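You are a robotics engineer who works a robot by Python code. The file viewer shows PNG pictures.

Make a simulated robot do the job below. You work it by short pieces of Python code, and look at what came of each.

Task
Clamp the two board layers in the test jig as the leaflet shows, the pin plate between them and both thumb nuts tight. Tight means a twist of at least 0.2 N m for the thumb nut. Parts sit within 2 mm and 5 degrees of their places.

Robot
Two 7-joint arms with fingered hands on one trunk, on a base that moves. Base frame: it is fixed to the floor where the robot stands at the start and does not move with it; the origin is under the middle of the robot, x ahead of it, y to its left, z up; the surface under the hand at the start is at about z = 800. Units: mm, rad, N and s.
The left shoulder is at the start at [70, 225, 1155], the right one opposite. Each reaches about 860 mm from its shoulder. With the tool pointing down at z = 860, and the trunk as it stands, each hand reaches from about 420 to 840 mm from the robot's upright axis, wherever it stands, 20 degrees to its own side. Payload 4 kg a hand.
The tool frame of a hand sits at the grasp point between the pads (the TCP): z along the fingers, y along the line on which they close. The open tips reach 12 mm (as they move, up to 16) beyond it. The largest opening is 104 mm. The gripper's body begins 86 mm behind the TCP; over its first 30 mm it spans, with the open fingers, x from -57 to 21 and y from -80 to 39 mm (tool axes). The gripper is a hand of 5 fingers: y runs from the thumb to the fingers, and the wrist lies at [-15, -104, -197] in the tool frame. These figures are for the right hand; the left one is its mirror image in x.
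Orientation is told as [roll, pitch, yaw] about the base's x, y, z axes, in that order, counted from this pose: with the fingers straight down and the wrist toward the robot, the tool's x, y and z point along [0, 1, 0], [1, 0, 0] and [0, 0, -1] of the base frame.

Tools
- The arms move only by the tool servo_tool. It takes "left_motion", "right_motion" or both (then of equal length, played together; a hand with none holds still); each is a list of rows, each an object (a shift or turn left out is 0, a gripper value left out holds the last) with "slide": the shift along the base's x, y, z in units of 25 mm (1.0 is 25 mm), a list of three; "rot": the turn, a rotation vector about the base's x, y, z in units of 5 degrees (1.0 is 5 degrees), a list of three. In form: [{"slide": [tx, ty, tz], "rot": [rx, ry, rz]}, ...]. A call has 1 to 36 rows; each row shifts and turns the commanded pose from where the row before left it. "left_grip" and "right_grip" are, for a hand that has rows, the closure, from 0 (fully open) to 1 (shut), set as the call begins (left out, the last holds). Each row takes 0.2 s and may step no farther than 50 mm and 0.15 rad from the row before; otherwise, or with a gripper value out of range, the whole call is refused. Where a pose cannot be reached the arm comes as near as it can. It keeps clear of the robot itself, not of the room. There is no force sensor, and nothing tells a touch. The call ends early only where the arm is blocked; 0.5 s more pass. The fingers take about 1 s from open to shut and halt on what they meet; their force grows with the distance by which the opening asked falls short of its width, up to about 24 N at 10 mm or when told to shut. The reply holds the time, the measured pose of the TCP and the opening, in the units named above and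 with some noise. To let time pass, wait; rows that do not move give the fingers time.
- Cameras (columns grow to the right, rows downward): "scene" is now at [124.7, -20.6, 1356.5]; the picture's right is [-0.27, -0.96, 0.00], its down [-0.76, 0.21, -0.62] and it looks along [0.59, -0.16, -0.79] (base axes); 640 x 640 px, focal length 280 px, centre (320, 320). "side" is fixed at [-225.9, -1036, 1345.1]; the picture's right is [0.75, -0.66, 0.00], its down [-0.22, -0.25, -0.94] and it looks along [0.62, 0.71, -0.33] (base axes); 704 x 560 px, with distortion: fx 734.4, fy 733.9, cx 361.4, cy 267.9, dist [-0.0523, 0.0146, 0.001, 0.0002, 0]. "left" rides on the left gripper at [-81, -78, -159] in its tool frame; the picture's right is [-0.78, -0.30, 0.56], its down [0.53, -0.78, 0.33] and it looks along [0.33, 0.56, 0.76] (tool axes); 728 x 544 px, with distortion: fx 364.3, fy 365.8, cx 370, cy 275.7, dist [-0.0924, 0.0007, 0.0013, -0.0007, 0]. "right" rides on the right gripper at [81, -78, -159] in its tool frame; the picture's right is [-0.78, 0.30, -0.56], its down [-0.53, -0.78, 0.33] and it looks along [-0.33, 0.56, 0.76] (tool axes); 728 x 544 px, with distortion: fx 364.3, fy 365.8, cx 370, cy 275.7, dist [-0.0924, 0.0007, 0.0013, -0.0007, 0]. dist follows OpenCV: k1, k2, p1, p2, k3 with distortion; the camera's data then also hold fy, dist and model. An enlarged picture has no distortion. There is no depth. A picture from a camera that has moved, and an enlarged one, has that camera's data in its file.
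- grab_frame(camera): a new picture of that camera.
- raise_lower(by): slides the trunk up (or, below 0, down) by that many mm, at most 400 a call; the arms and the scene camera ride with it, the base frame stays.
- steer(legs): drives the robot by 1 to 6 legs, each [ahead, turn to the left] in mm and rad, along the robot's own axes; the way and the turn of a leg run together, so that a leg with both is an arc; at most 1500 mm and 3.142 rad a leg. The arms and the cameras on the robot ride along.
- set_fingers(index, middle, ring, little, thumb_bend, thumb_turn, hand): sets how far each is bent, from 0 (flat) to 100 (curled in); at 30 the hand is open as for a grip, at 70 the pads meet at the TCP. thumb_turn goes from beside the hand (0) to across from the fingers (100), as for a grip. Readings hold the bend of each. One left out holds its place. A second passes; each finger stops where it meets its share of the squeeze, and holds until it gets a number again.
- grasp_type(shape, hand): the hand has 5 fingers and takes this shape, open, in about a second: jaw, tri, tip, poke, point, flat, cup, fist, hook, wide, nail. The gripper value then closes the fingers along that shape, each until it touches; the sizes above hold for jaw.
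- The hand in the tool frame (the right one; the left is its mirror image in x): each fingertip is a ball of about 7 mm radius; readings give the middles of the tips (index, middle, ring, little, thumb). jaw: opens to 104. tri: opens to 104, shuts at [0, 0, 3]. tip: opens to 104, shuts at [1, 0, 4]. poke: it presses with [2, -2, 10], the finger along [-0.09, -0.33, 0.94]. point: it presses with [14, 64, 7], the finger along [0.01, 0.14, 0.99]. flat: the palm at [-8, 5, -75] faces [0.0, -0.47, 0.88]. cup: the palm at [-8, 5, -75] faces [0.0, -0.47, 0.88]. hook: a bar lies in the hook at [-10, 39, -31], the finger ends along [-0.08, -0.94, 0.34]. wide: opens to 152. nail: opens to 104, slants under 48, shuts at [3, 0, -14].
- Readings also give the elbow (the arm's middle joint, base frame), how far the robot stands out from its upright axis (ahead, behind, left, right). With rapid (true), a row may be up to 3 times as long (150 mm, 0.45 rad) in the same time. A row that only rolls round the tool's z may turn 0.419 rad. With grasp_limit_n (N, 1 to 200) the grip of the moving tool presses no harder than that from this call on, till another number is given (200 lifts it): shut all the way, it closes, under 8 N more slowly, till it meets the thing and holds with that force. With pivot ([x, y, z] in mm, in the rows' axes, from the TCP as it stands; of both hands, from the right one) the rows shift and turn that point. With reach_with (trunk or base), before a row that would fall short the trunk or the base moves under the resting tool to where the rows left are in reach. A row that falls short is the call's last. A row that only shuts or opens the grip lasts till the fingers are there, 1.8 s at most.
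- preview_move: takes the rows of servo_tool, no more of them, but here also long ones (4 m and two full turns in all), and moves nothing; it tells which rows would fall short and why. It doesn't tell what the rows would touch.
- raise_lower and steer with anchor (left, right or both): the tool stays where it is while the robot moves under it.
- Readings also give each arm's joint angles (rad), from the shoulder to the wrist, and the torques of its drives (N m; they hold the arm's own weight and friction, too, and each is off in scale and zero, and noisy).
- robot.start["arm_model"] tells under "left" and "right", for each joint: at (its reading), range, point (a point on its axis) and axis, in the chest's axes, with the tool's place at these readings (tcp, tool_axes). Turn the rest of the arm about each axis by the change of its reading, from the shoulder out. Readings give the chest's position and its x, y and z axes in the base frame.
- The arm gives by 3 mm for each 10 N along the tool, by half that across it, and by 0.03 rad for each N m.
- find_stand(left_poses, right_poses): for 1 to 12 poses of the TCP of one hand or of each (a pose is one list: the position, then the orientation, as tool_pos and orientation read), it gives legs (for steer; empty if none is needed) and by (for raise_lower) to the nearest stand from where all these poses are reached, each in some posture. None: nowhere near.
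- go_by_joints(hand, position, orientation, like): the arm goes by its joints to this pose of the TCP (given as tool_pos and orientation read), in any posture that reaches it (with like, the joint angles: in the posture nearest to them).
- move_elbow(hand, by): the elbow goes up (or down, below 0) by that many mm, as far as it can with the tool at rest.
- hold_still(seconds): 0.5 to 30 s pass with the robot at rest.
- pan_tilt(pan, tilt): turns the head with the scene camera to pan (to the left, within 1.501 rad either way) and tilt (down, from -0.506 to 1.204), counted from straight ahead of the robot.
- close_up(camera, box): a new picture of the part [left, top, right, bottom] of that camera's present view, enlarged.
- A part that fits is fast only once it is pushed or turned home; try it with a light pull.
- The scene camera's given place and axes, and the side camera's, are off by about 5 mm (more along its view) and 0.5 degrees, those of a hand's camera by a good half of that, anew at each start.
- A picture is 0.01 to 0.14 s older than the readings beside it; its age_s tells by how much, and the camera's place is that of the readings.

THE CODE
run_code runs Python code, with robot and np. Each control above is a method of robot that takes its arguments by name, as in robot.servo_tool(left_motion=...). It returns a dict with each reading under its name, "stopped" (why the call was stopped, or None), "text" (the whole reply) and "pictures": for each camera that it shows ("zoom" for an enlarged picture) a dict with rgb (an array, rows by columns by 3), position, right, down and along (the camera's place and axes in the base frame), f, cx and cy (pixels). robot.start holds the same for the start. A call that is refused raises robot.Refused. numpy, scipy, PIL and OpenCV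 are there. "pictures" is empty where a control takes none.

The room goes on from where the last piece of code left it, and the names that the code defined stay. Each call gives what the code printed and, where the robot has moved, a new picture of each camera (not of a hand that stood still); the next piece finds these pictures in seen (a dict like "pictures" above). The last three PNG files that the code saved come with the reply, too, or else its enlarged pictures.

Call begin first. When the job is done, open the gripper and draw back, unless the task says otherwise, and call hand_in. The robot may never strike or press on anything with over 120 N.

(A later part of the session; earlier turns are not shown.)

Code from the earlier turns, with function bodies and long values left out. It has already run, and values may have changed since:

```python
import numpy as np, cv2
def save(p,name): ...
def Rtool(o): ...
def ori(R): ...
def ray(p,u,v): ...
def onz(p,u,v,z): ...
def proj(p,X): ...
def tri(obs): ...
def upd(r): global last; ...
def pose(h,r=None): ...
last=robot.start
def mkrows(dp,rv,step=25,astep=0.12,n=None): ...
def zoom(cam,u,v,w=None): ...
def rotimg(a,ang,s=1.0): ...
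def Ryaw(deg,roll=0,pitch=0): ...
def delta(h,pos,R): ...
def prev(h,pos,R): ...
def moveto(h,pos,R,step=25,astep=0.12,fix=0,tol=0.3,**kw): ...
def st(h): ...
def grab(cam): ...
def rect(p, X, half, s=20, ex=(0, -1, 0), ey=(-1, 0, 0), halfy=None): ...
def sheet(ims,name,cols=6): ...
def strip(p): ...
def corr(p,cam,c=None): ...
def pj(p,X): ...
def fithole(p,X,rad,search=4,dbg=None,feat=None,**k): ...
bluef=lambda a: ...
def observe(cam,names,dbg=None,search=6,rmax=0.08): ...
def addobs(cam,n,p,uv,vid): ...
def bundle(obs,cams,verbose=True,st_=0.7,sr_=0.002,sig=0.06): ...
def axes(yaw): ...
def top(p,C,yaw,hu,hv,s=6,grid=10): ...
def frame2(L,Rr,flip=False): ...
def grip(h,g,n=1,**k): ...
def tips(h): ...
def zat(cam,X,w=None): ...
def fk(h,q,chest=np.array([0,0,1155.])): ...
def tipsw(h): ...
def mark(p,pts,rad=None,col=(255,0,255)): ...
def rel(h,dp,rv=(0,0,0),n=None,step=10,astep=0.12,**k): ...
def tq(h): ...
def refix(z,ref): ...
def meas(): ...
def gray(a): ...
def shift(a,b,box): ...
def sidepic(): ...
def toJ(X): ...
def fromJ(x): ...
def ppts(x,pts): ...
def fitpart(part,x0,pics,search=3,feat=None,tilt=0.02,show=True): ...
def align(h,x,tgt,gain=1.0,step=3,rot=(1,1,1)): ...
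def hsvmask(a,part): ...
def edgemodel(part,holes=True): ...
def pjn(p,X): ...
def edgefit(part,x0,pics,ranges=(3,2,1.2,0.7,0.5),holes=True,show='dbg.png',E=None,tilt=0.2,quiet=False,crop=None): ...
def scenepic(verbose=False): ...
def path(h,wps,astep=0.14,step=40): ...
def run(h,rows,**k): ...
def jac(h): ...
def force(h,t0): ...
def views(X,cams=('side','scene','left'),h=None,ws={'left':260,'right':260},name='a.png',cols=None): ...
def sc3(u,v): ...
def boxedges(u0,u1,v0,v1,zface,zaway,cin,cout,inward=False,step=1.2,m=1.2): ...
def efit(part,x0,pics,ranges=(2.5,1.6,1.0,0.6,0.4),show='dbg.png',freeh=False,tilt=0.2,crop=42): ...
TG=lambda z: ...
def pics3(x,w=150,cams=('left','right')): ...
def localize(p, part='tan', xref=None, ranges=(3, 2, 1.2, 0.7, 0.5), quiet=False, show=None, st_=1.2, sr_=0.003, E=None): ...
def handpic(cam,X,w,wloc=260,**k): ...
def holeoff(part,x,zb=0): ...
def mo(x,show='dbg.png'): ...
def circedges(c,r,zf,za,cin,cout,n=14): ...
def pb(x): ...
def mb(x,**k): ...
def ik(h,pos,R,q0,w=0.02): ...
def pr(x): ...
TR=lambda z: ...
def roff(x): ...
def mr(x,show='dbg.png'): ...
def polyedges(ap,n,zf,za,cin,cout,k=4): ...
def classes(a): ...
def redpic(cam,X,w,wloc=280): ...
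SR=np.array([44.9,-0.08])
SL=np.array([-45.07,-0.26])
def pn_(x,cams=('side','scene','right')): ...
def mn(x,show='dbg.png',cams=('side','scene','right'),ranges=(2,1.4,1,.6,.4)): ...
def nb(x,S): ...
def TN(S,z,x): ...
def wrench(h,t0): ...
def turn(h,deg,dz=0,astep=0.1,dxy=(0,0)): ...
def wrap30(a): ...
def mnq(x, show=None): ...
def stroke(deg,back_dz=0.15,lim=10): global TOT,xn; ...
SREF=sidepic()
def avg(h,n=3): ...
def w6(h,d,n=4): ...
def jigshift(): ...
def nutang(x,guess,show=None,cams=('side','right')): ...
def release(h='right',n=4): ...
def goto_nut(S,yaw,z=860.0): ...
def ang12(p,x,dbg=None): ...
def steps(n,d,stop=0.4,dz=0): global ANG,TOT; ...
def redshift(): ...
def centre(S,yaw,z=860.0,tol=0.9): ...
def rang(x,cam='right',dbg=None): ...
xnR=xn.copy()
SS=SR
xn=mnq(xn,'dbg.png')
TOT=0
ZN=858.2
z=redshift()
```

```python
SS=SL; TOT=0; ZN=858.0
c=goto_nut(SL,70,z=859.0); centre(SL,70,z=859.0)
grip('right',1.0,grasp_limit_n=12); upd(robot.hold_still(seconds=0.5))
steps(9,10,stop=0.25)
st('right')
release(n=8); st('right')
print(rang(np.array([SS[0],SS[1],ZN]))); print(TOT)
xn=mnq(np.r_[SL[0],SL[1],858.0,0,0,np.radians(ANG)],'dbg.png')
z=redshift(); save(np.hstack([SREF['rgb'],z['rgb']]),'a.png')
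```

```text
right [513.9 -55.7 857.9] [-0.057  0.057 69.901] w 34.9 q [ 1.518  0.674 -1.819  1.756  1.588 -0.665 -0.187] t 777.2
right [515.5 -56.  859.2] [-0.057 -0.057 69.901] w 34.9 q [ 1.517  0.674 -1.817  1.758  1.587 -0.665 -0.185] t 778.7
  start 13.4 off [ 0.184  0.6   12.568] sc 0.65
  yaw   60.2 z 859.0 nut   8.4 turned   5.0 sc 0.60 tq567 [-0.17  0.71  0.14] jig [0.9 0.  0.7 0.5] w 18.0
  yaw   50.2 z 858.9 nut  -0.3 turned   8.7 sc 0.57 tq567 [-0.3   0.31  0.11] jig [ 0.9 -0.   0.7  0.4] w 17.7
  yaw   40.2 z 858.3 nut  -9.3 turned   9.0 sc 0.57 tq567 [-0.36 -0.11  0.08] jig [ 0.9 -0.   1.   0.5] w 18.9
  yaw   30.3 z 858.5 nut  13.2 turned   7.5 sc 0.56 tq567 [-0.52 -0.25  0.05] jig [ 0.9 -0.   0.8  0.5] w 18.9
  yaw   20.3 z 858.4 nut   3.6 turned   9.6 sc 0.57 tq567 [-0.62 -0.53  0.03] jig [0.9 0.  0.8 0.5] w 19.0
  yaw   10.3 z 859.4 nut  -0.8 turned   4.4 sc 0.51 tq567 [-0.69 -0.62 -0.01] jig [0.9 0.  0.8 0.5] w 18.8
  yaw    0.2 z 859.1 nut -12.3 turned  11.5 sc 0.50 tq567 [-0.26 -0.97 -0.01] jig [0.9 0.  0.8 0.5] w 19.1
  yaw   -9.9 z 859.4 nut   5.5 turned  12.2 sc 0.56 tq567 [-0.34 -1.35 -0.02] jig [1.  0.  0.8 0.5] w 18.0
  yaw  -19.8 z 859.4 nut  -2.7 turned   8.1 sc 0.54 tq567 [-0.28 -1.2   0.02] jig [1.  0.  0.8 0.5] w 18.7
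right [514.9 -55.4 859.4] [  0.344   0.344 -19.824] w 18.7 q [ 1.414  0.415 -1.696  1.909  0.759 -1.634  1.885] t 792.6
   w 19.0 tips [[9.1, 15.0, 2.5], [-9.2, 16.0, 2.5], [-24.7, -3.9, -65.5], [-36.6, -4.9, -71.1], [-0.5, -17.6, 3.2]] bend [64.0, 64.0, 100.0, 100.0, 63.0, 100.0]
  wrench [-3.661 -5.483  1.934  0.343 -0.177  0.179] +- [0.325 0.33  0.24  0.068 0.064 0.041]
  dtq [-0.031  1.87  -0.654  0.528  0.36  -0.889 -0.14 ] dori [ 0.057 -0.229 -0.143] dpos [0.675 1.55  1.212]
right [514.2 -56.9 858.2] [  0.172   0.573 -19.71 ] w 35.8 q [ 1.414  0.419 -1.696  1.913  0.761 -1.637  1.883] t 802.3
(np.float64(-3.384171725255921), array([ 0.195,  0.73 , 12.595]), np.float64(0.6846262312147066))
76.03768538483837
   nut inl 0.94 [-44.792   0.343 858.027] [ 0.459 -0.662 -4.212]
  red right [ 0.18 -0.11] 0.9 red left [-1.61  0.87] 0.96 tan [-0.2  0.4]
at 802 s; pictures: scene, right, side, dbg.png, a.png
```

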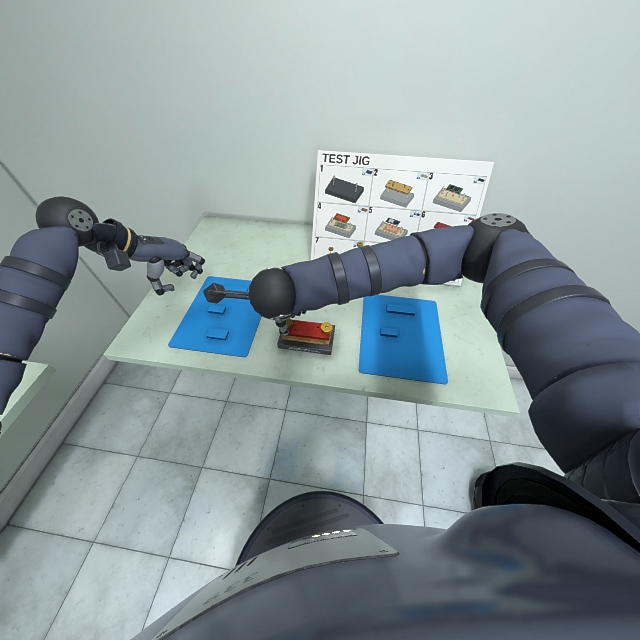

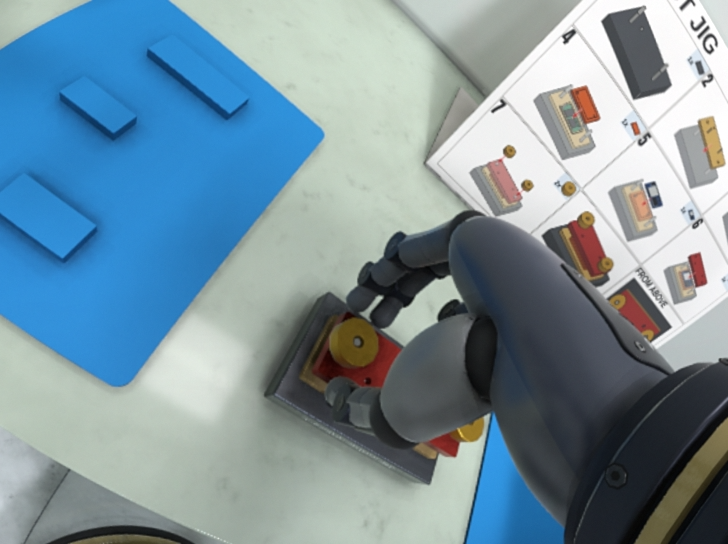

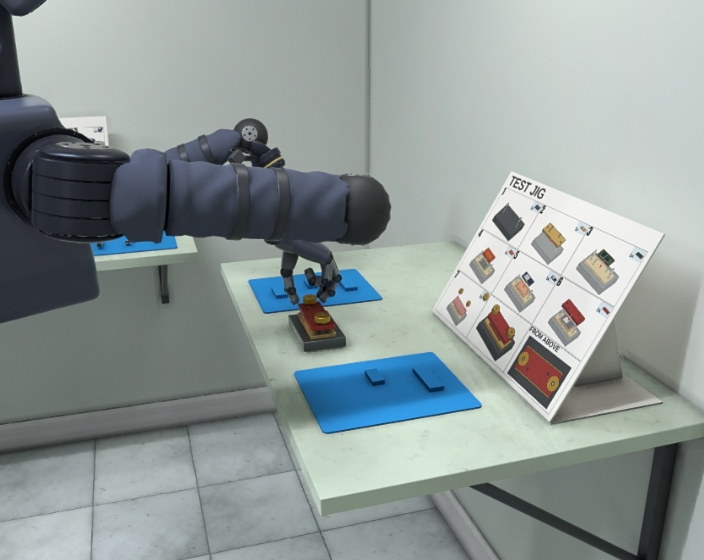

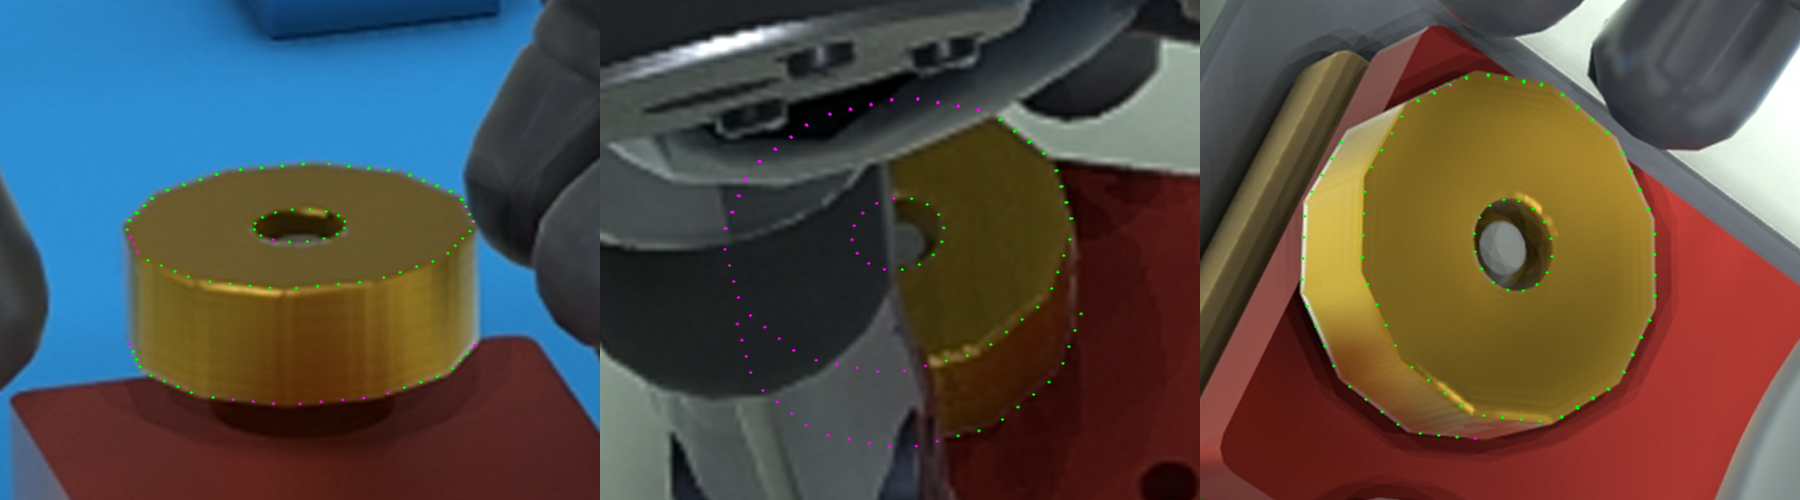

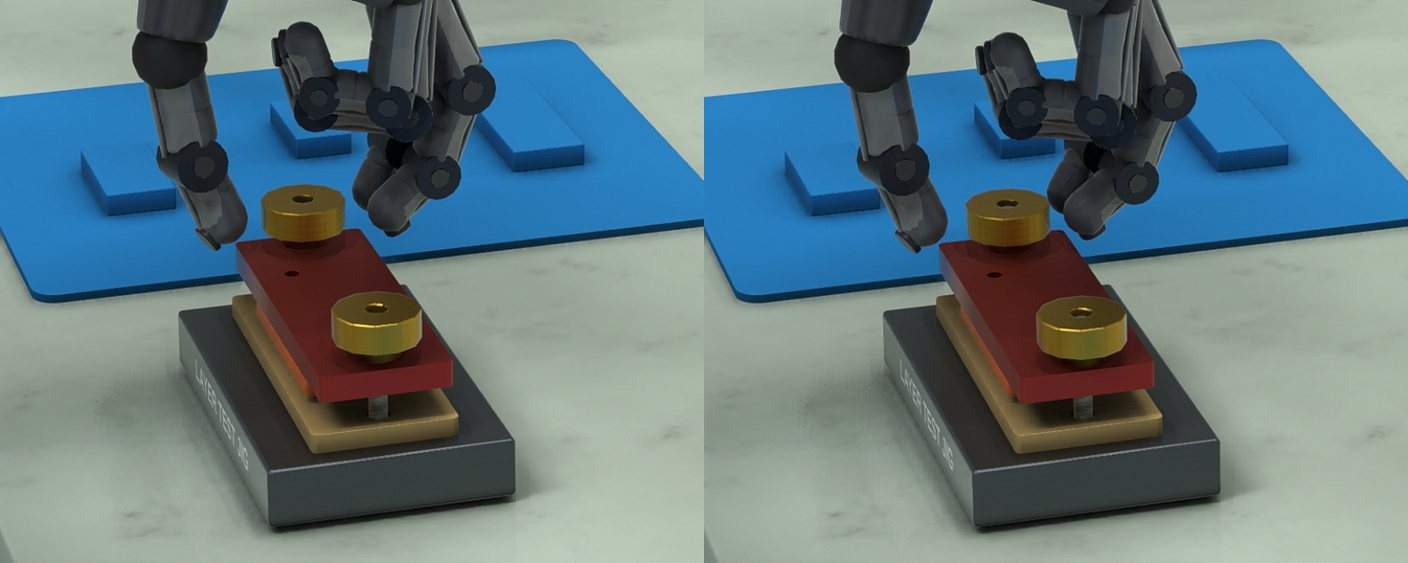

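```python
def twist(t=None,h='right'):
    J=jac(h); t=tq(h) if t is None else t
    ab=np.linalg.lstsq(J[:3,4:6],J[:3,6],rcond=None)[0]; k=np.r_[-ab,1.0]
    ax=J[3:,4:]@k
    return float(-(k@t[4:])/ax[2])     # clockwise twist seen from above, plus a constant
def tw(n=2):
    T,O,P=avg('right',n); return twist(T.mean(0))
def steps(n,d,stop=0.25,dz=0,base=0.0,lim=9,na=2):
    global TOT,ANG
    x0=np.array([SS[0],SS[1],ZN]); ANG,o,sc=rang(x0); print(f'  start {ANG:.1f} off {o} sc {sc:.2f} twist {tw(na)-base:.3f}')
    slow=0
    for i in range(n):
        a0=ANG
        turn('right',-d,dz); t=tw(na)-base
        ANG,o,sc=rang(x0)
        da=-((ANG-a0+d/2+15)%30-15-d/2); TOT+=da
        js=jigshift()
        print(f'  yaw {np.degrees(last["right_orientation"][2]):6.1f} z {last["right_tool_pos"][2]} nut {ANG:5.1f} turned {da:5.1f} sc {sc:.2f} twist {t:.3f} tq56 {tq("right")[4:6]} jig {js.round(1)} w {last["right_width"]}')
        slow=slow+1 if da<stop*d else 0
        if slow>=2 or np.abs(js).max()>4 or t>lim: break
def release(h='right',n=4):
    t1=tw(n); tips(h); grip(h,0.66); t0=tw(n); print(f'  twist held {t1:.3f} open {t0:.3f} diff {t1-t0:.3f}'); return t1-t0,t0
print('open -20',tw(4))
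centre(SL,25,z=859.0); print('open 25',tw(4))
centre(SL,70,z=859.0); B=tw(4); print('open 70',B)
TOT=0; ZN=857.9
grip('right',1.0,grasp_limit_n=12); upd(robot.hold_still(seconds=0.5))
steps(9,10,base=B,lim=0.15)
release(); st('right'); print(TOT)
xn=mnq(np.r_[SL[0],SL[1],857.9,0,0,np.radians(ANG)],'dbg.png')
z=redshift(); save(np.hstack([SREF['rgb'],z['rgb']]),'a.png')
```

```text
open -20 0.07868532629362808
right [515.4 -55.3 858.6] [-0.057 -0.286 24.981] w 35.8 q [ 1.478  0.637 -1.775  1.977  0.792 -1.026  1.162] t 807.0
open 25 0.08247576626779225
right [515.  -55.3 858.5] [ 0.115  0.172 69.844] w 35.8 q [ 1.548  0.668 -1.845  1.756  1.618 -0.656 -0.188] t 810.6
open 70 0.1506433218056984
  start -4.3 off [ 0.242  0.626 12.563] sc 0.59 twist -0.027
  yaw   60.0 z 858.3 nut  -6.3 turned   2.0 sc 0.53 twist 0.028 tq56 [-0.41  0.55] jig [0.9 0.1 0.8 0.4] w 17.1
  yaw   50.3 z 858.7 nut  11.7 turned  12.0 sc 0.56 twist -0.062 tq56 [-0.37  0.7 ] jig [1.  0.  0.8 0.4] w 17.8
  yaw   40.2 z 858.7 nut   2.7 turned   8.9 sc 0.58 twist 0.060 tq56 [-0.48 -0.03] jig [1.  0.  0.8 0.5] w 18.5
  yaw   30.0 z 858.6 nut  -4.7 turned   7.4 sc 0.52 twist 0.042 tq56 [-0.53 -0.21] jig [1.  0.  0.8 0.5] w 18.0
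  yaw   20.2 z 858.7 nut  12.7 turned  12.6 sc 0.50 twist 0.050 tq56 [-0.73 -0.45] jig [1.  0.1 0.8 0.5] w 18.6
  yaw   10.1 z 857.7 nut   4.8 turned   7.9 sc 0.54 twist 0.037 tq56 [-0.71 -0.68] jig [1.  0.1 0.8 0.4] w 18.6
  yaw   -0.1 z 858.6 nut  -4.3 turned   9.1 sc 0.56 twist 0.041 tq56 [-0.74 -0.83] jig [1.  0.1 0.8 0.4] w 17.6
  yaw  -10.0 z 859.6 nut  -4.3 turned  -0.0 sc 0.56 twist 0.054 tq56 [-0.4  -0.76] jig [1.  0.1 0.8 0.4] w 19.0
  yaw  -20.1 z 859.7 nut  14.5 turned  11.2 sc 0.51 twist 0.080 tq56 [-0.47 -0.86] jig [1.  0.1 0.8 0.4] w 18.7
   w 18.2 tips [[8.8, 15.0, 4.0], [-9.7, 15.2, 3.2], [-26.0, -3.9, -66.0], [-37.1, -5.1, -70.7], [0.3, -16.3, 2.8]] bend [64.0, 64.0, 100.0, 100.0, 63.0, 100.0]
  twist held 0.180 open 0.069 diff 0.110
right [514.2 -55.1 858.6] [  0.229   0.115 -20.168] w 35.0 q [ 1.457  0.41  -1.735  1.915  0.789 -1.62   1.916] t 836.8
71.20153767819446
   nut inl 0.93 [-44.714   0.507 857.845] [-0.145 -0.419 13.941]
  red right [ 0.21 -0.15] 0.9 red left [-1.69  1.01] 0.94 tan [-0.3   0.49]
at 837 s; pictures: scene, side, dbg.png, a.png
```

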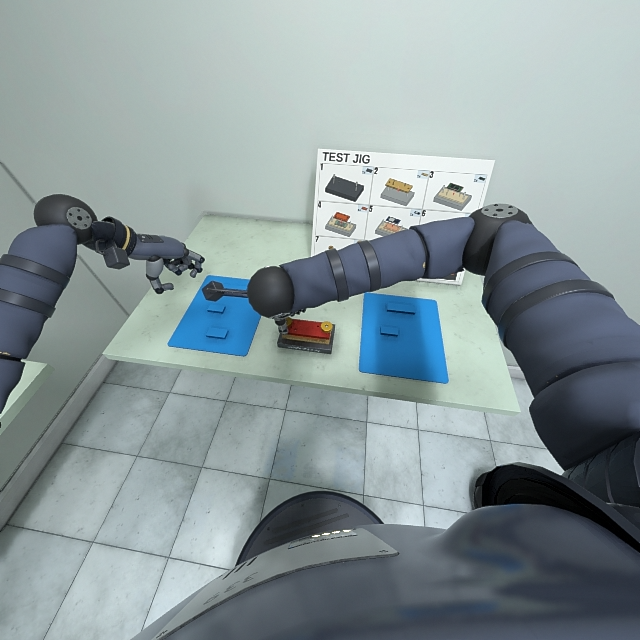

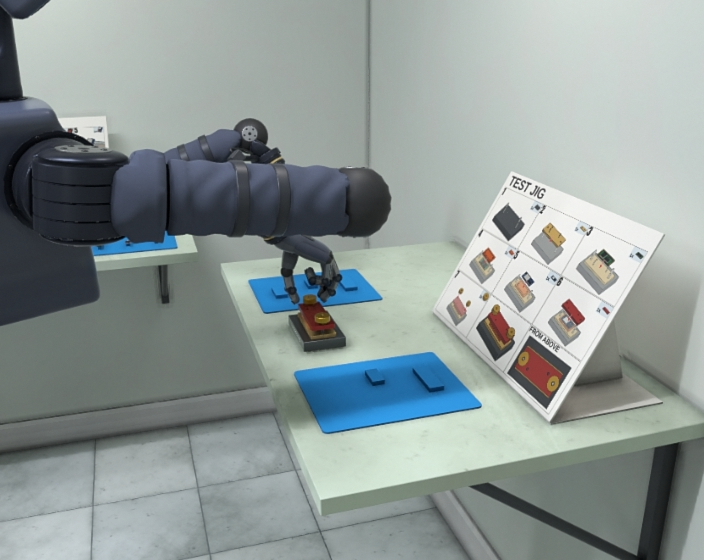

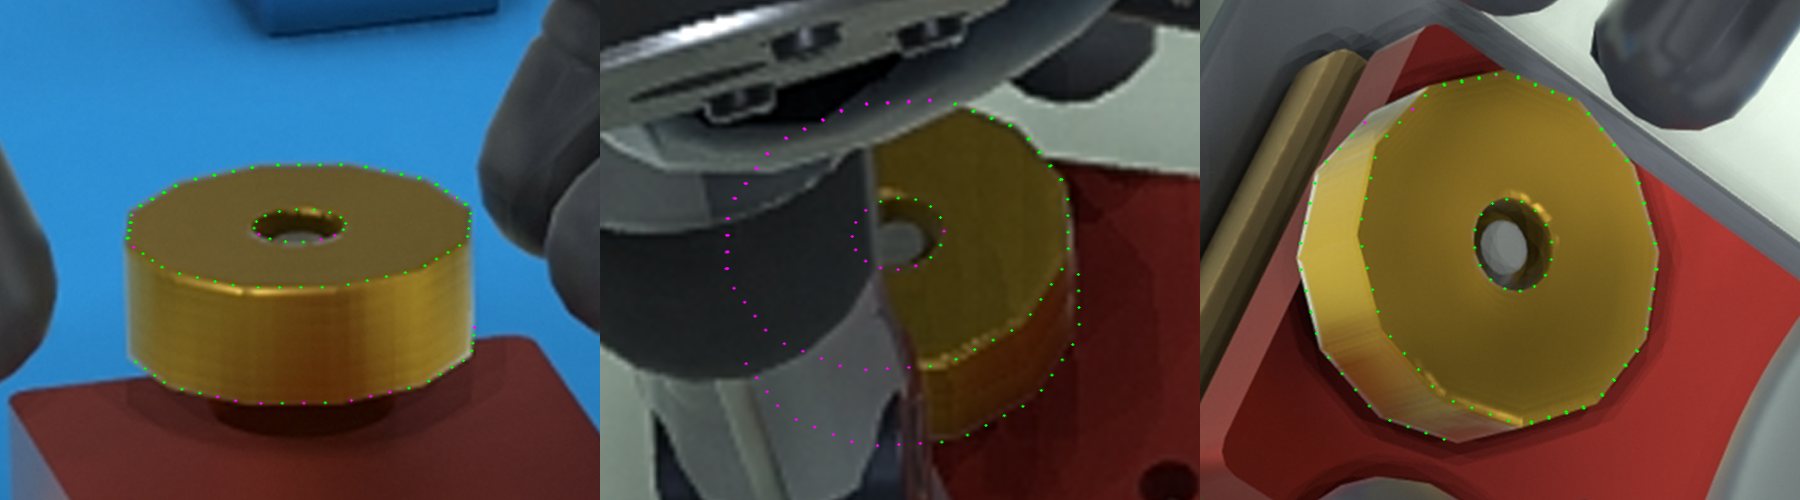

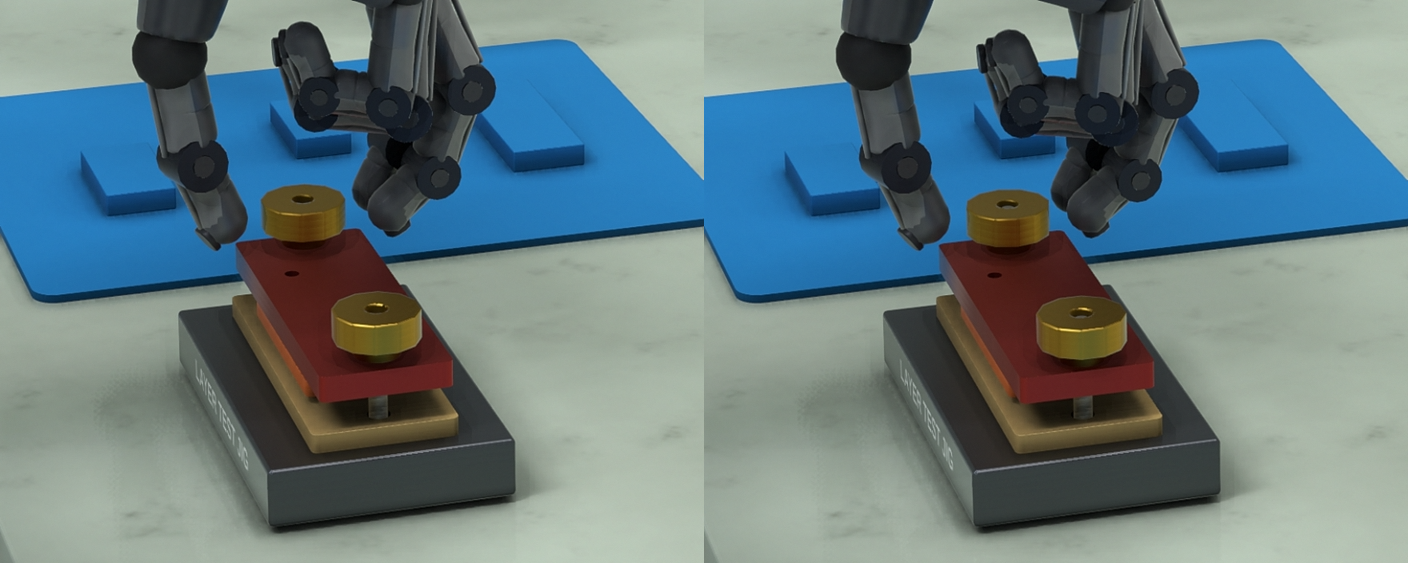

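```python
SS=SR; TOT=0; ZN=858.0
c=goto_nut(SR+np.array([0,0.3]),45,z=858.7); centre(SR+np.array([0,0.3]),45,z=858.7)
print('open',tw(4))
grip('right',1.0,grasp_limit_n=18); upd(robot.hold_still(seconds=0.5))
steps(7,10,base=0.075,lim=0.2,na=3)
release(); st('right'); print(TOT)
xn=mnq(np.r_[SR[0],SR[1],857.9,0,0,np.radians(ANG)],'dbg.png')
z=redshift(); save(np.hstack([SREF['rgb'],z['rgb']]),'a.png')
```

```text
right [ 479.7 -137.2  858.7] [-0.057  0.115 44.977] w 35.3 q [ 1.583  0.951 -1.92   2.079  1.063 -0.691  0.565] t 841.5
right [ 479.  -137.9  858.7] [ 0.115 -0.229 45.034] w 35.3 q [ 1.581  0.958 -1.92   2.079  1.065 -0.679  0.56 ] t 842.1
open 0.12018630149509034
  start -1.3 off [-0.179  0.804 12.538] sc 0.55 twist -0.001
  yaw   35.4 z 857.5 nut  -3.4 turned   2.1 sc 0.56 twist 0.036 tq56 [-0.64  0.08] jig [1.  0.2 0.8 0.3] w 15.9
  yaw   25.2 z 858.8 nut -13.6 turned  10.2 sc 0.54 twist 0.062 tq56 [-1.06 -0.17] jig [1.  0.3 0.9 0.3] w 16.0
  yaw   15.1 z 858.8 nut   6.7 turned   9.7 sc 0.51 twist 0.107 tq56 [-1.07 -0.49] jig [1.  0.3 0.9 0.2] w 16.0
  yaw    5.1 z 858.9 nut  -2.4 turned   9.0 sc 0.51 twist 0.064 tq56 [-1.12 -0.71] jig [1.  0.3 0.9 0.2] w 15.3
  yaw   -4.9 z 859.0 nut -11.5 turned   9.1 sc 0.53 twist 0.070 tq56 [-0.89 -0.74] jig [1.  0.3 0.9 0.2] w 15.2
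  yaw  -14.8 z 859.1 nut  13.4 turned   5.1 sc 0.51 twist 0.067 tq56 [-0.98 -1.  ] jig [1.1 0.4 0.9 0.2] w 15.2
  yaw  -24.8 z 857.2 nut   9.3 turned   4.1 sc 0.51 twist 0.089 tq56 [-1.12 -0.09] jig [1.1 0.4 0.9 0.2] w 14.2
   w 14.3 tips [[8.8, 12.6, 3.9], [-8.9, 13.7, 3.7], [-24.8, -3.8, -65.7], [-38.1, -4.9, -70.3], [2.2, -16.8, 3.2]] bend [65.0, 65.0, 100.0, 100.0, 62.0, 100.0]
  twist held 0.158 open 0.072 diff 0.085
right [ 479.3 -137.1  859.7] [  0.401  -0.172 -24.809] w 36.5 q [ 1.382  0.665 -1.703  2.142  0.703 -1.681  1.946] t 869.6
49.3606304136953
   nut inl 0.87 [ 45.24    0.781 858.005] [ 0.938 -0.252  3.892]
  red right [-2.98 -5.83] 0.71 red left [0. 0.] 0.0 tan [0.2  0.81]
at 870 s; pictures: scene, right, side, dbg.png, a.png
```

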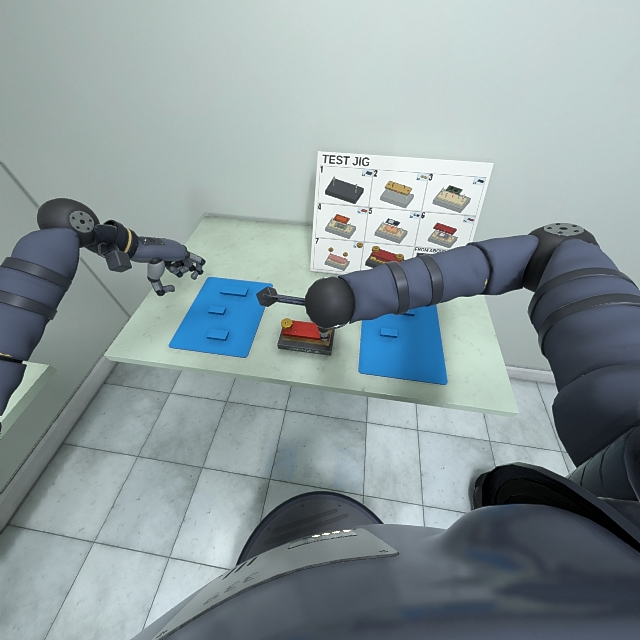

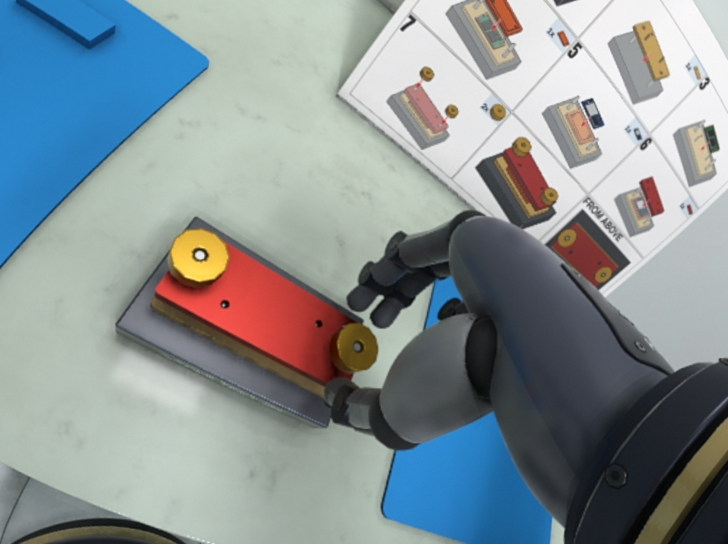

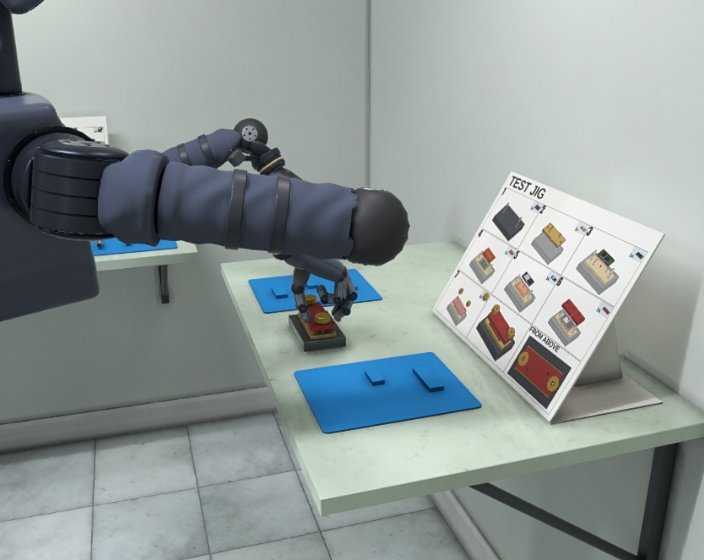

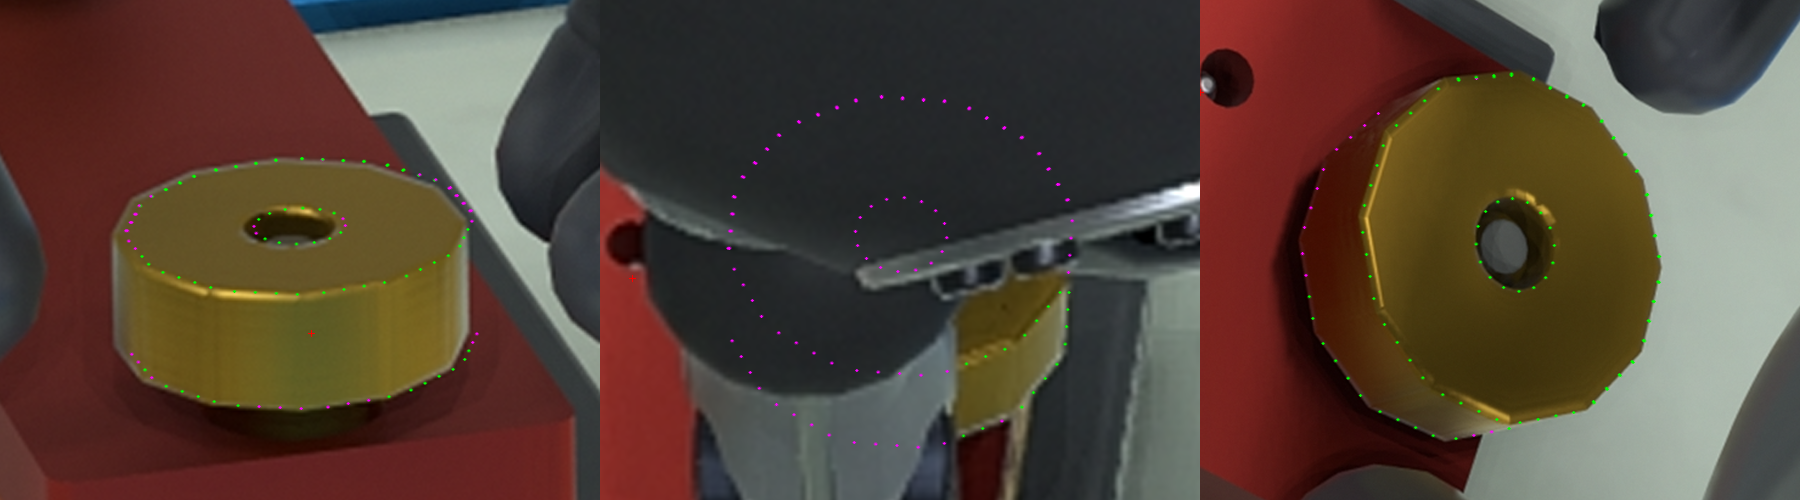

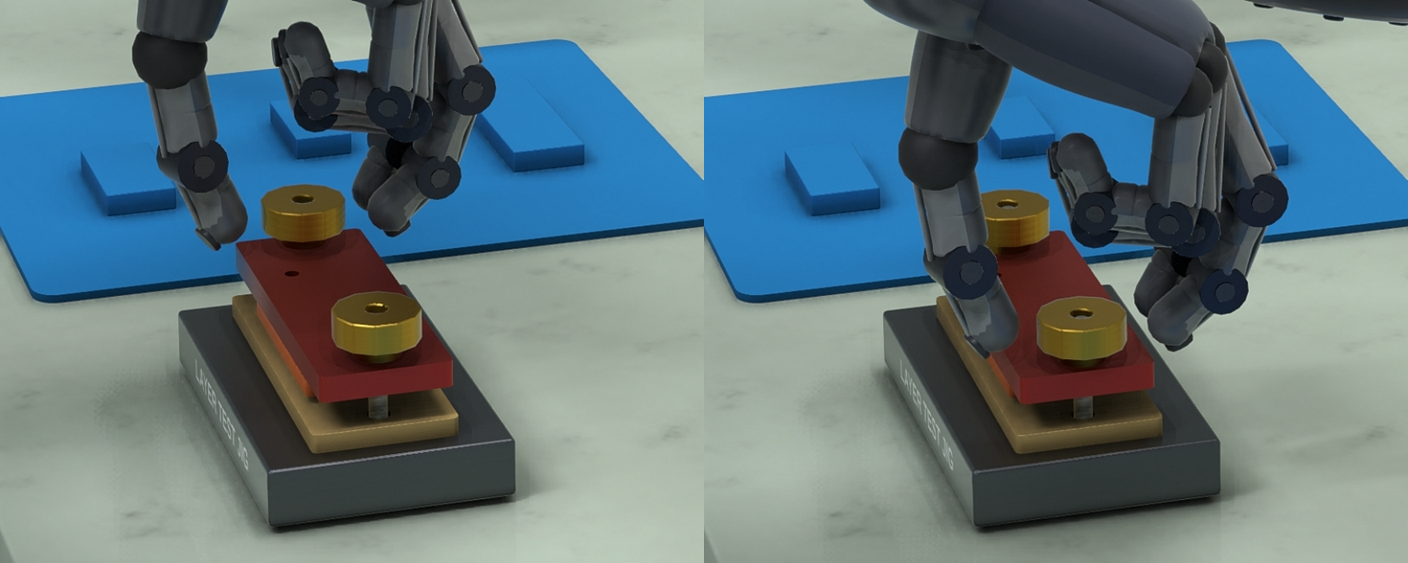

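```python
SRc=SR+np.array([0,0.3]); SS=SRc; TOT=0; ZN=857.9
centre(SRc,45,z=858.5)
grip('right',1.0,grasp_limit_n=30); upd(robot.hold_still(seconds=0.5))
steps(7,10,base=0.075,lim=0.3,na=2)
p=redpic('right',fromJ([SS[0],SS[1],ZN]),200); q=zat('side',fromJ([SS[0],SS[1],ZN]),90)
save(np.hstack([cv2.resize(p['rgb'],(728,544)),cv2.resize(q['rgb'],(684,544))]),'b.png')
release(); st('right'); print(TOT, rang(np.array([SS[0],SS[1],ZN])))
xn=mnq(np.r_[SR[0],SR[1],857.9,0,0,np.radians(ANG)],'dbg.png')
```

```text
right [ 479.5 -138.4  857.6] [-0.115  0.115 45.149] w 36.5 q [ 1.588  0.958 -1.909  2.082  1.082 -0.698  0.55 ] t 871.8
  start 3.4 off [-0.379  0.45  12.499] sc 0.56 twist 0.141
  yaw   35.1 z 857.6 nut  -4.7 turned   8.1 sc 0.55 twist 0.084 tq56 [-0.49  0.14] jig [1.  0.2 0.9 0.2] w 15.8
  yaw   25.0 z 859.2 nut  12.7 turned  12.6 sc 0.54 twist 0.037 tq56 [-0.57  0.73] jig [1.  0.3 0.9 0.2] w 16.0
  yaw   15.0 z 857.0 nut  12.5 turned   0.2 sc 0.53 twist 0.017 tq56 [-0.77  1.25] jig [0.5 0.3 0.8 0.4] w 14.5
  yaw    5.0 z 857.0 nut   2.7 turned   9.9 sc 0.54 twist 0.127 tq56 [-0.95  0.96] jig [-0.1  0.3  0.2 -1.1] w 14.9
  yaw   -5.0 z 857.4 nut  -6.4 turned   9.1 sc 0.51 twist 0.100 tq56 [-1.17  0.67] jig [-0.1  0.3  0.2 -1.1] w 15.0
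  yaw  -14.8 z 857.7 nut  11.5 turned  12.1 sc 0.51 twist 0.119 tq56 [-1.4   0.42] jig [-0.1  0.3  1.   0.6] w 14.6
  yaw  -24.9 z 858.6 nut   4.6 turned   6.9 sc 0.50 twist 0.165 tq56 [-1.6   0.22] jig [-0.1  0.3  1.   0.5] w 14.4
   w 14.4 tips [[8.2, 15.6, 4.0], [-9.7, 9.9, 3.3], [-25.1, -3.8, -65.8], [-37.0, -6.3, -69.5], [-1.6, -15.8, 1.7]] bend [63.0, 68.0, 100.0, 100.0, 63.0, 100.0]
  twist held 0.229 open 0.089 diff 0.140
right [ 478.9 -138.1  858.8] [ -0.286   0.057 -25.21 ] w 37.1 q [ 1.417  0.661 -1.721  2.142  0.738 -1.681  1.953] t 892.5
58.775889442279386 (np.float64(7.233652895217386), array([ 0.181,  0.705, 12.557]), np.float64(0.6797296029057742))
   nut inl 0.88 [ 45.208   0.774 858.035] [1.134 0.06  5.913]
at 892 s; pictures: scene, side, b.png, dbg.png
```

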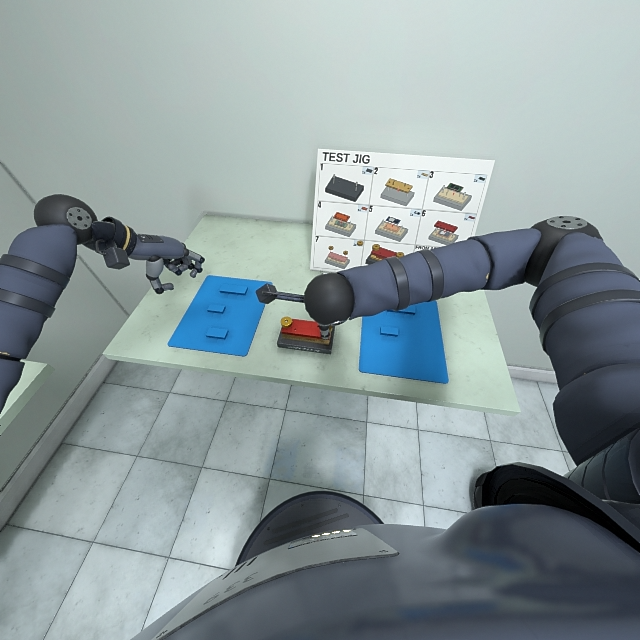

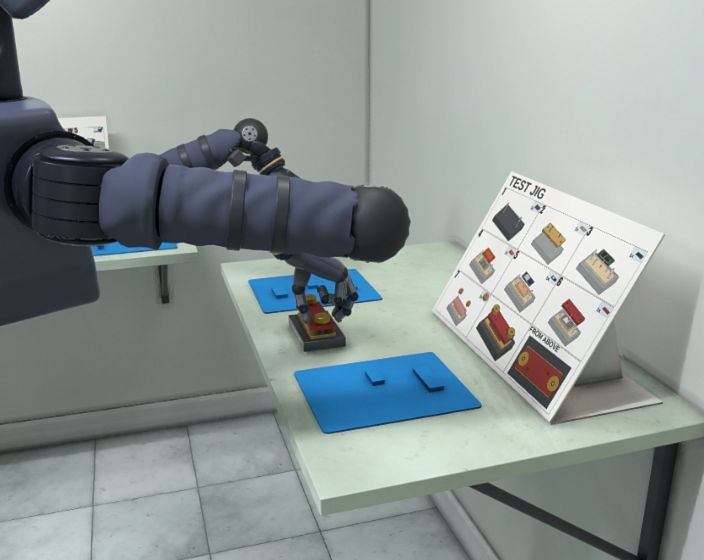

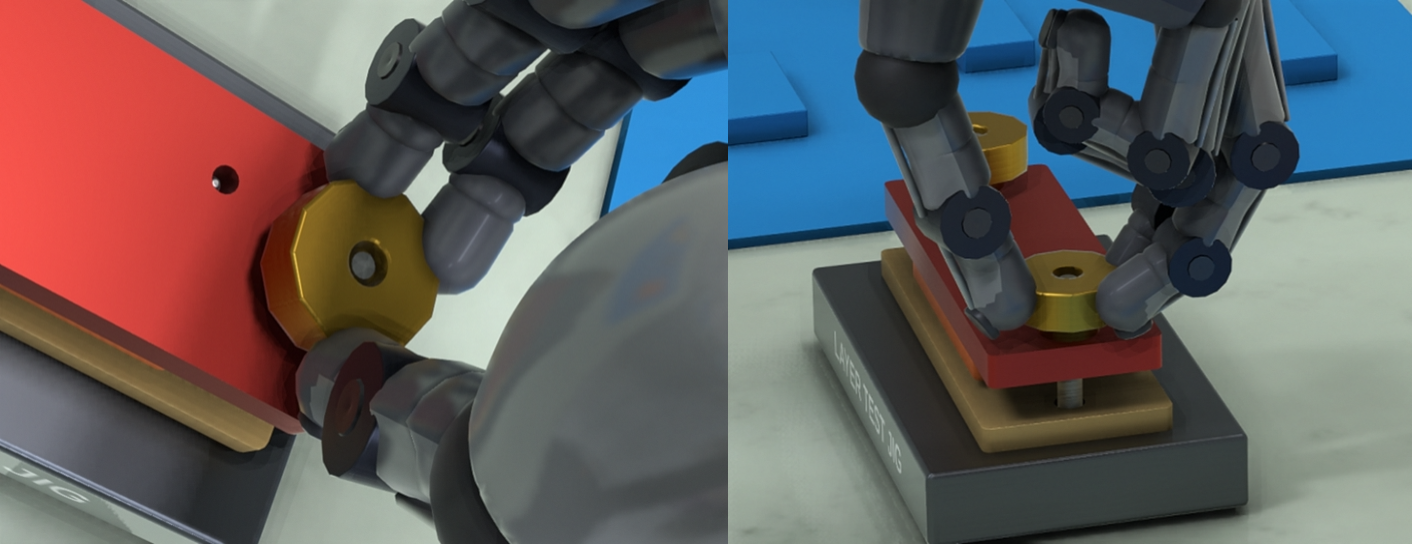

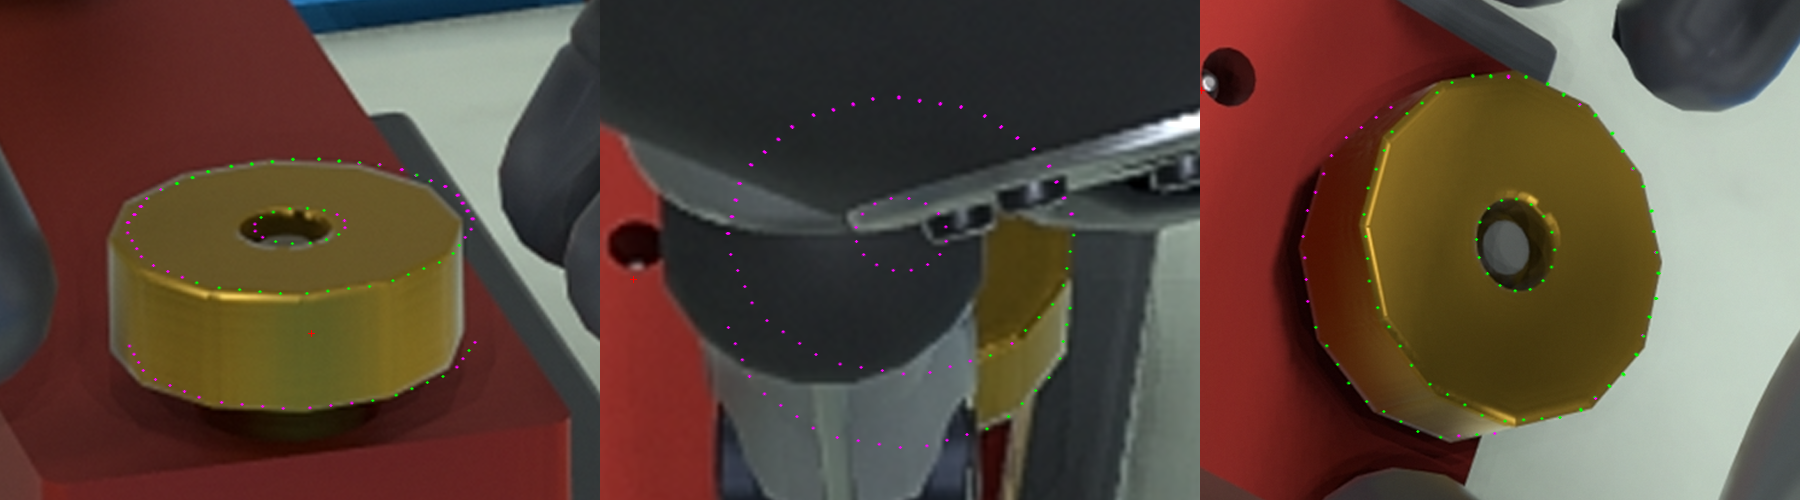

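```python
SLc=SL+np.array([0,0.4]); SS=SLc; TOT=0; ZN=857.7
c=goto_nut(SLc,45,z=859.0); centre(SLc,45,z=859.0)
grip('right',1.0,grasp_limit_n=30); upd(robot.hold_still(seconds=0.5))
steps(7,10,base=0.075,lim=0.33,na=2)
release(); st('right'); print(TOT, rang(np.array([SS[0],SS[1],ZN])))
xn=mnq(np.r_[SL[0],SL[1],857.7,0,0,np.radians(ANG)],'dbg.png')
z=redshift(); save(np.hstack([SREF['rgb'],z['rgb']]),'a.png')
```

```text
right [516.3 -55.4 858.7] [-0.057  0.344 45.034] w 37.2 q [ 1.494  0.681 -1.791  1.904  1.038 -0.787  0.656] t 897.5
right [516.2 -56.6 859.9] [-0.516  0.115 45.092] w 37.2 q [ 1.494  0.684 -1.791  1.908  1.03  -0.789  0.658] t 898.9
  start 14.2 off [ 0.384  0.223 12.498] sc 0.60 twist 0.007
  yaw   34.8 z 859.8 nut  14.4 turned  -0.2 sc 0.54 twist 0.083 tq56 [-1.1   0.31] jig [-0.   0.1  1.   0.5] w 17.5
  yaw   25.1 z 860.1 nut  13.4 turned   0.9 sc 0.48 twist 0.128 tq56 [-1.18  0.06] jig [-0.5  0.2  1.2 -1.1] w 16.4
   w 16.5 tips [[10.3, 13.9, 2.9], [-10.0, 14.5, 2.6], [-25.0, -4.5, -65.8], [-37.1, -4.9, -70.5], [0.5, -15.0, 2.6]] bend [65.0, 65.0, 100.0, 100.0, 62.0, 100.0]
  twist held 0.239 open 0.066 diff 0.173
right [516.4 -55.9 858.9] [-0.286 -0.057 24.809] w 36.6 q [ 1.447  0.637 -1.745  1.969  0.787 -1.045  1.14 ] t 910.9
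0.7421365040866839 (np.float64(14.14160367342835), array([ 0.008,  0.466, 12.549]), np.float64(0.7341255808773057))
   nut inl 0.94 [-44.961   0.576 857.743] [ 1.142  0.041 13.354]
  red right [0.69 0.86] 0.8 red left [0.39 0.61] 0.51 tan [-1.72  0.  ]
at 911 s; pictures: scene, right, side, dbg.png, a.png
```

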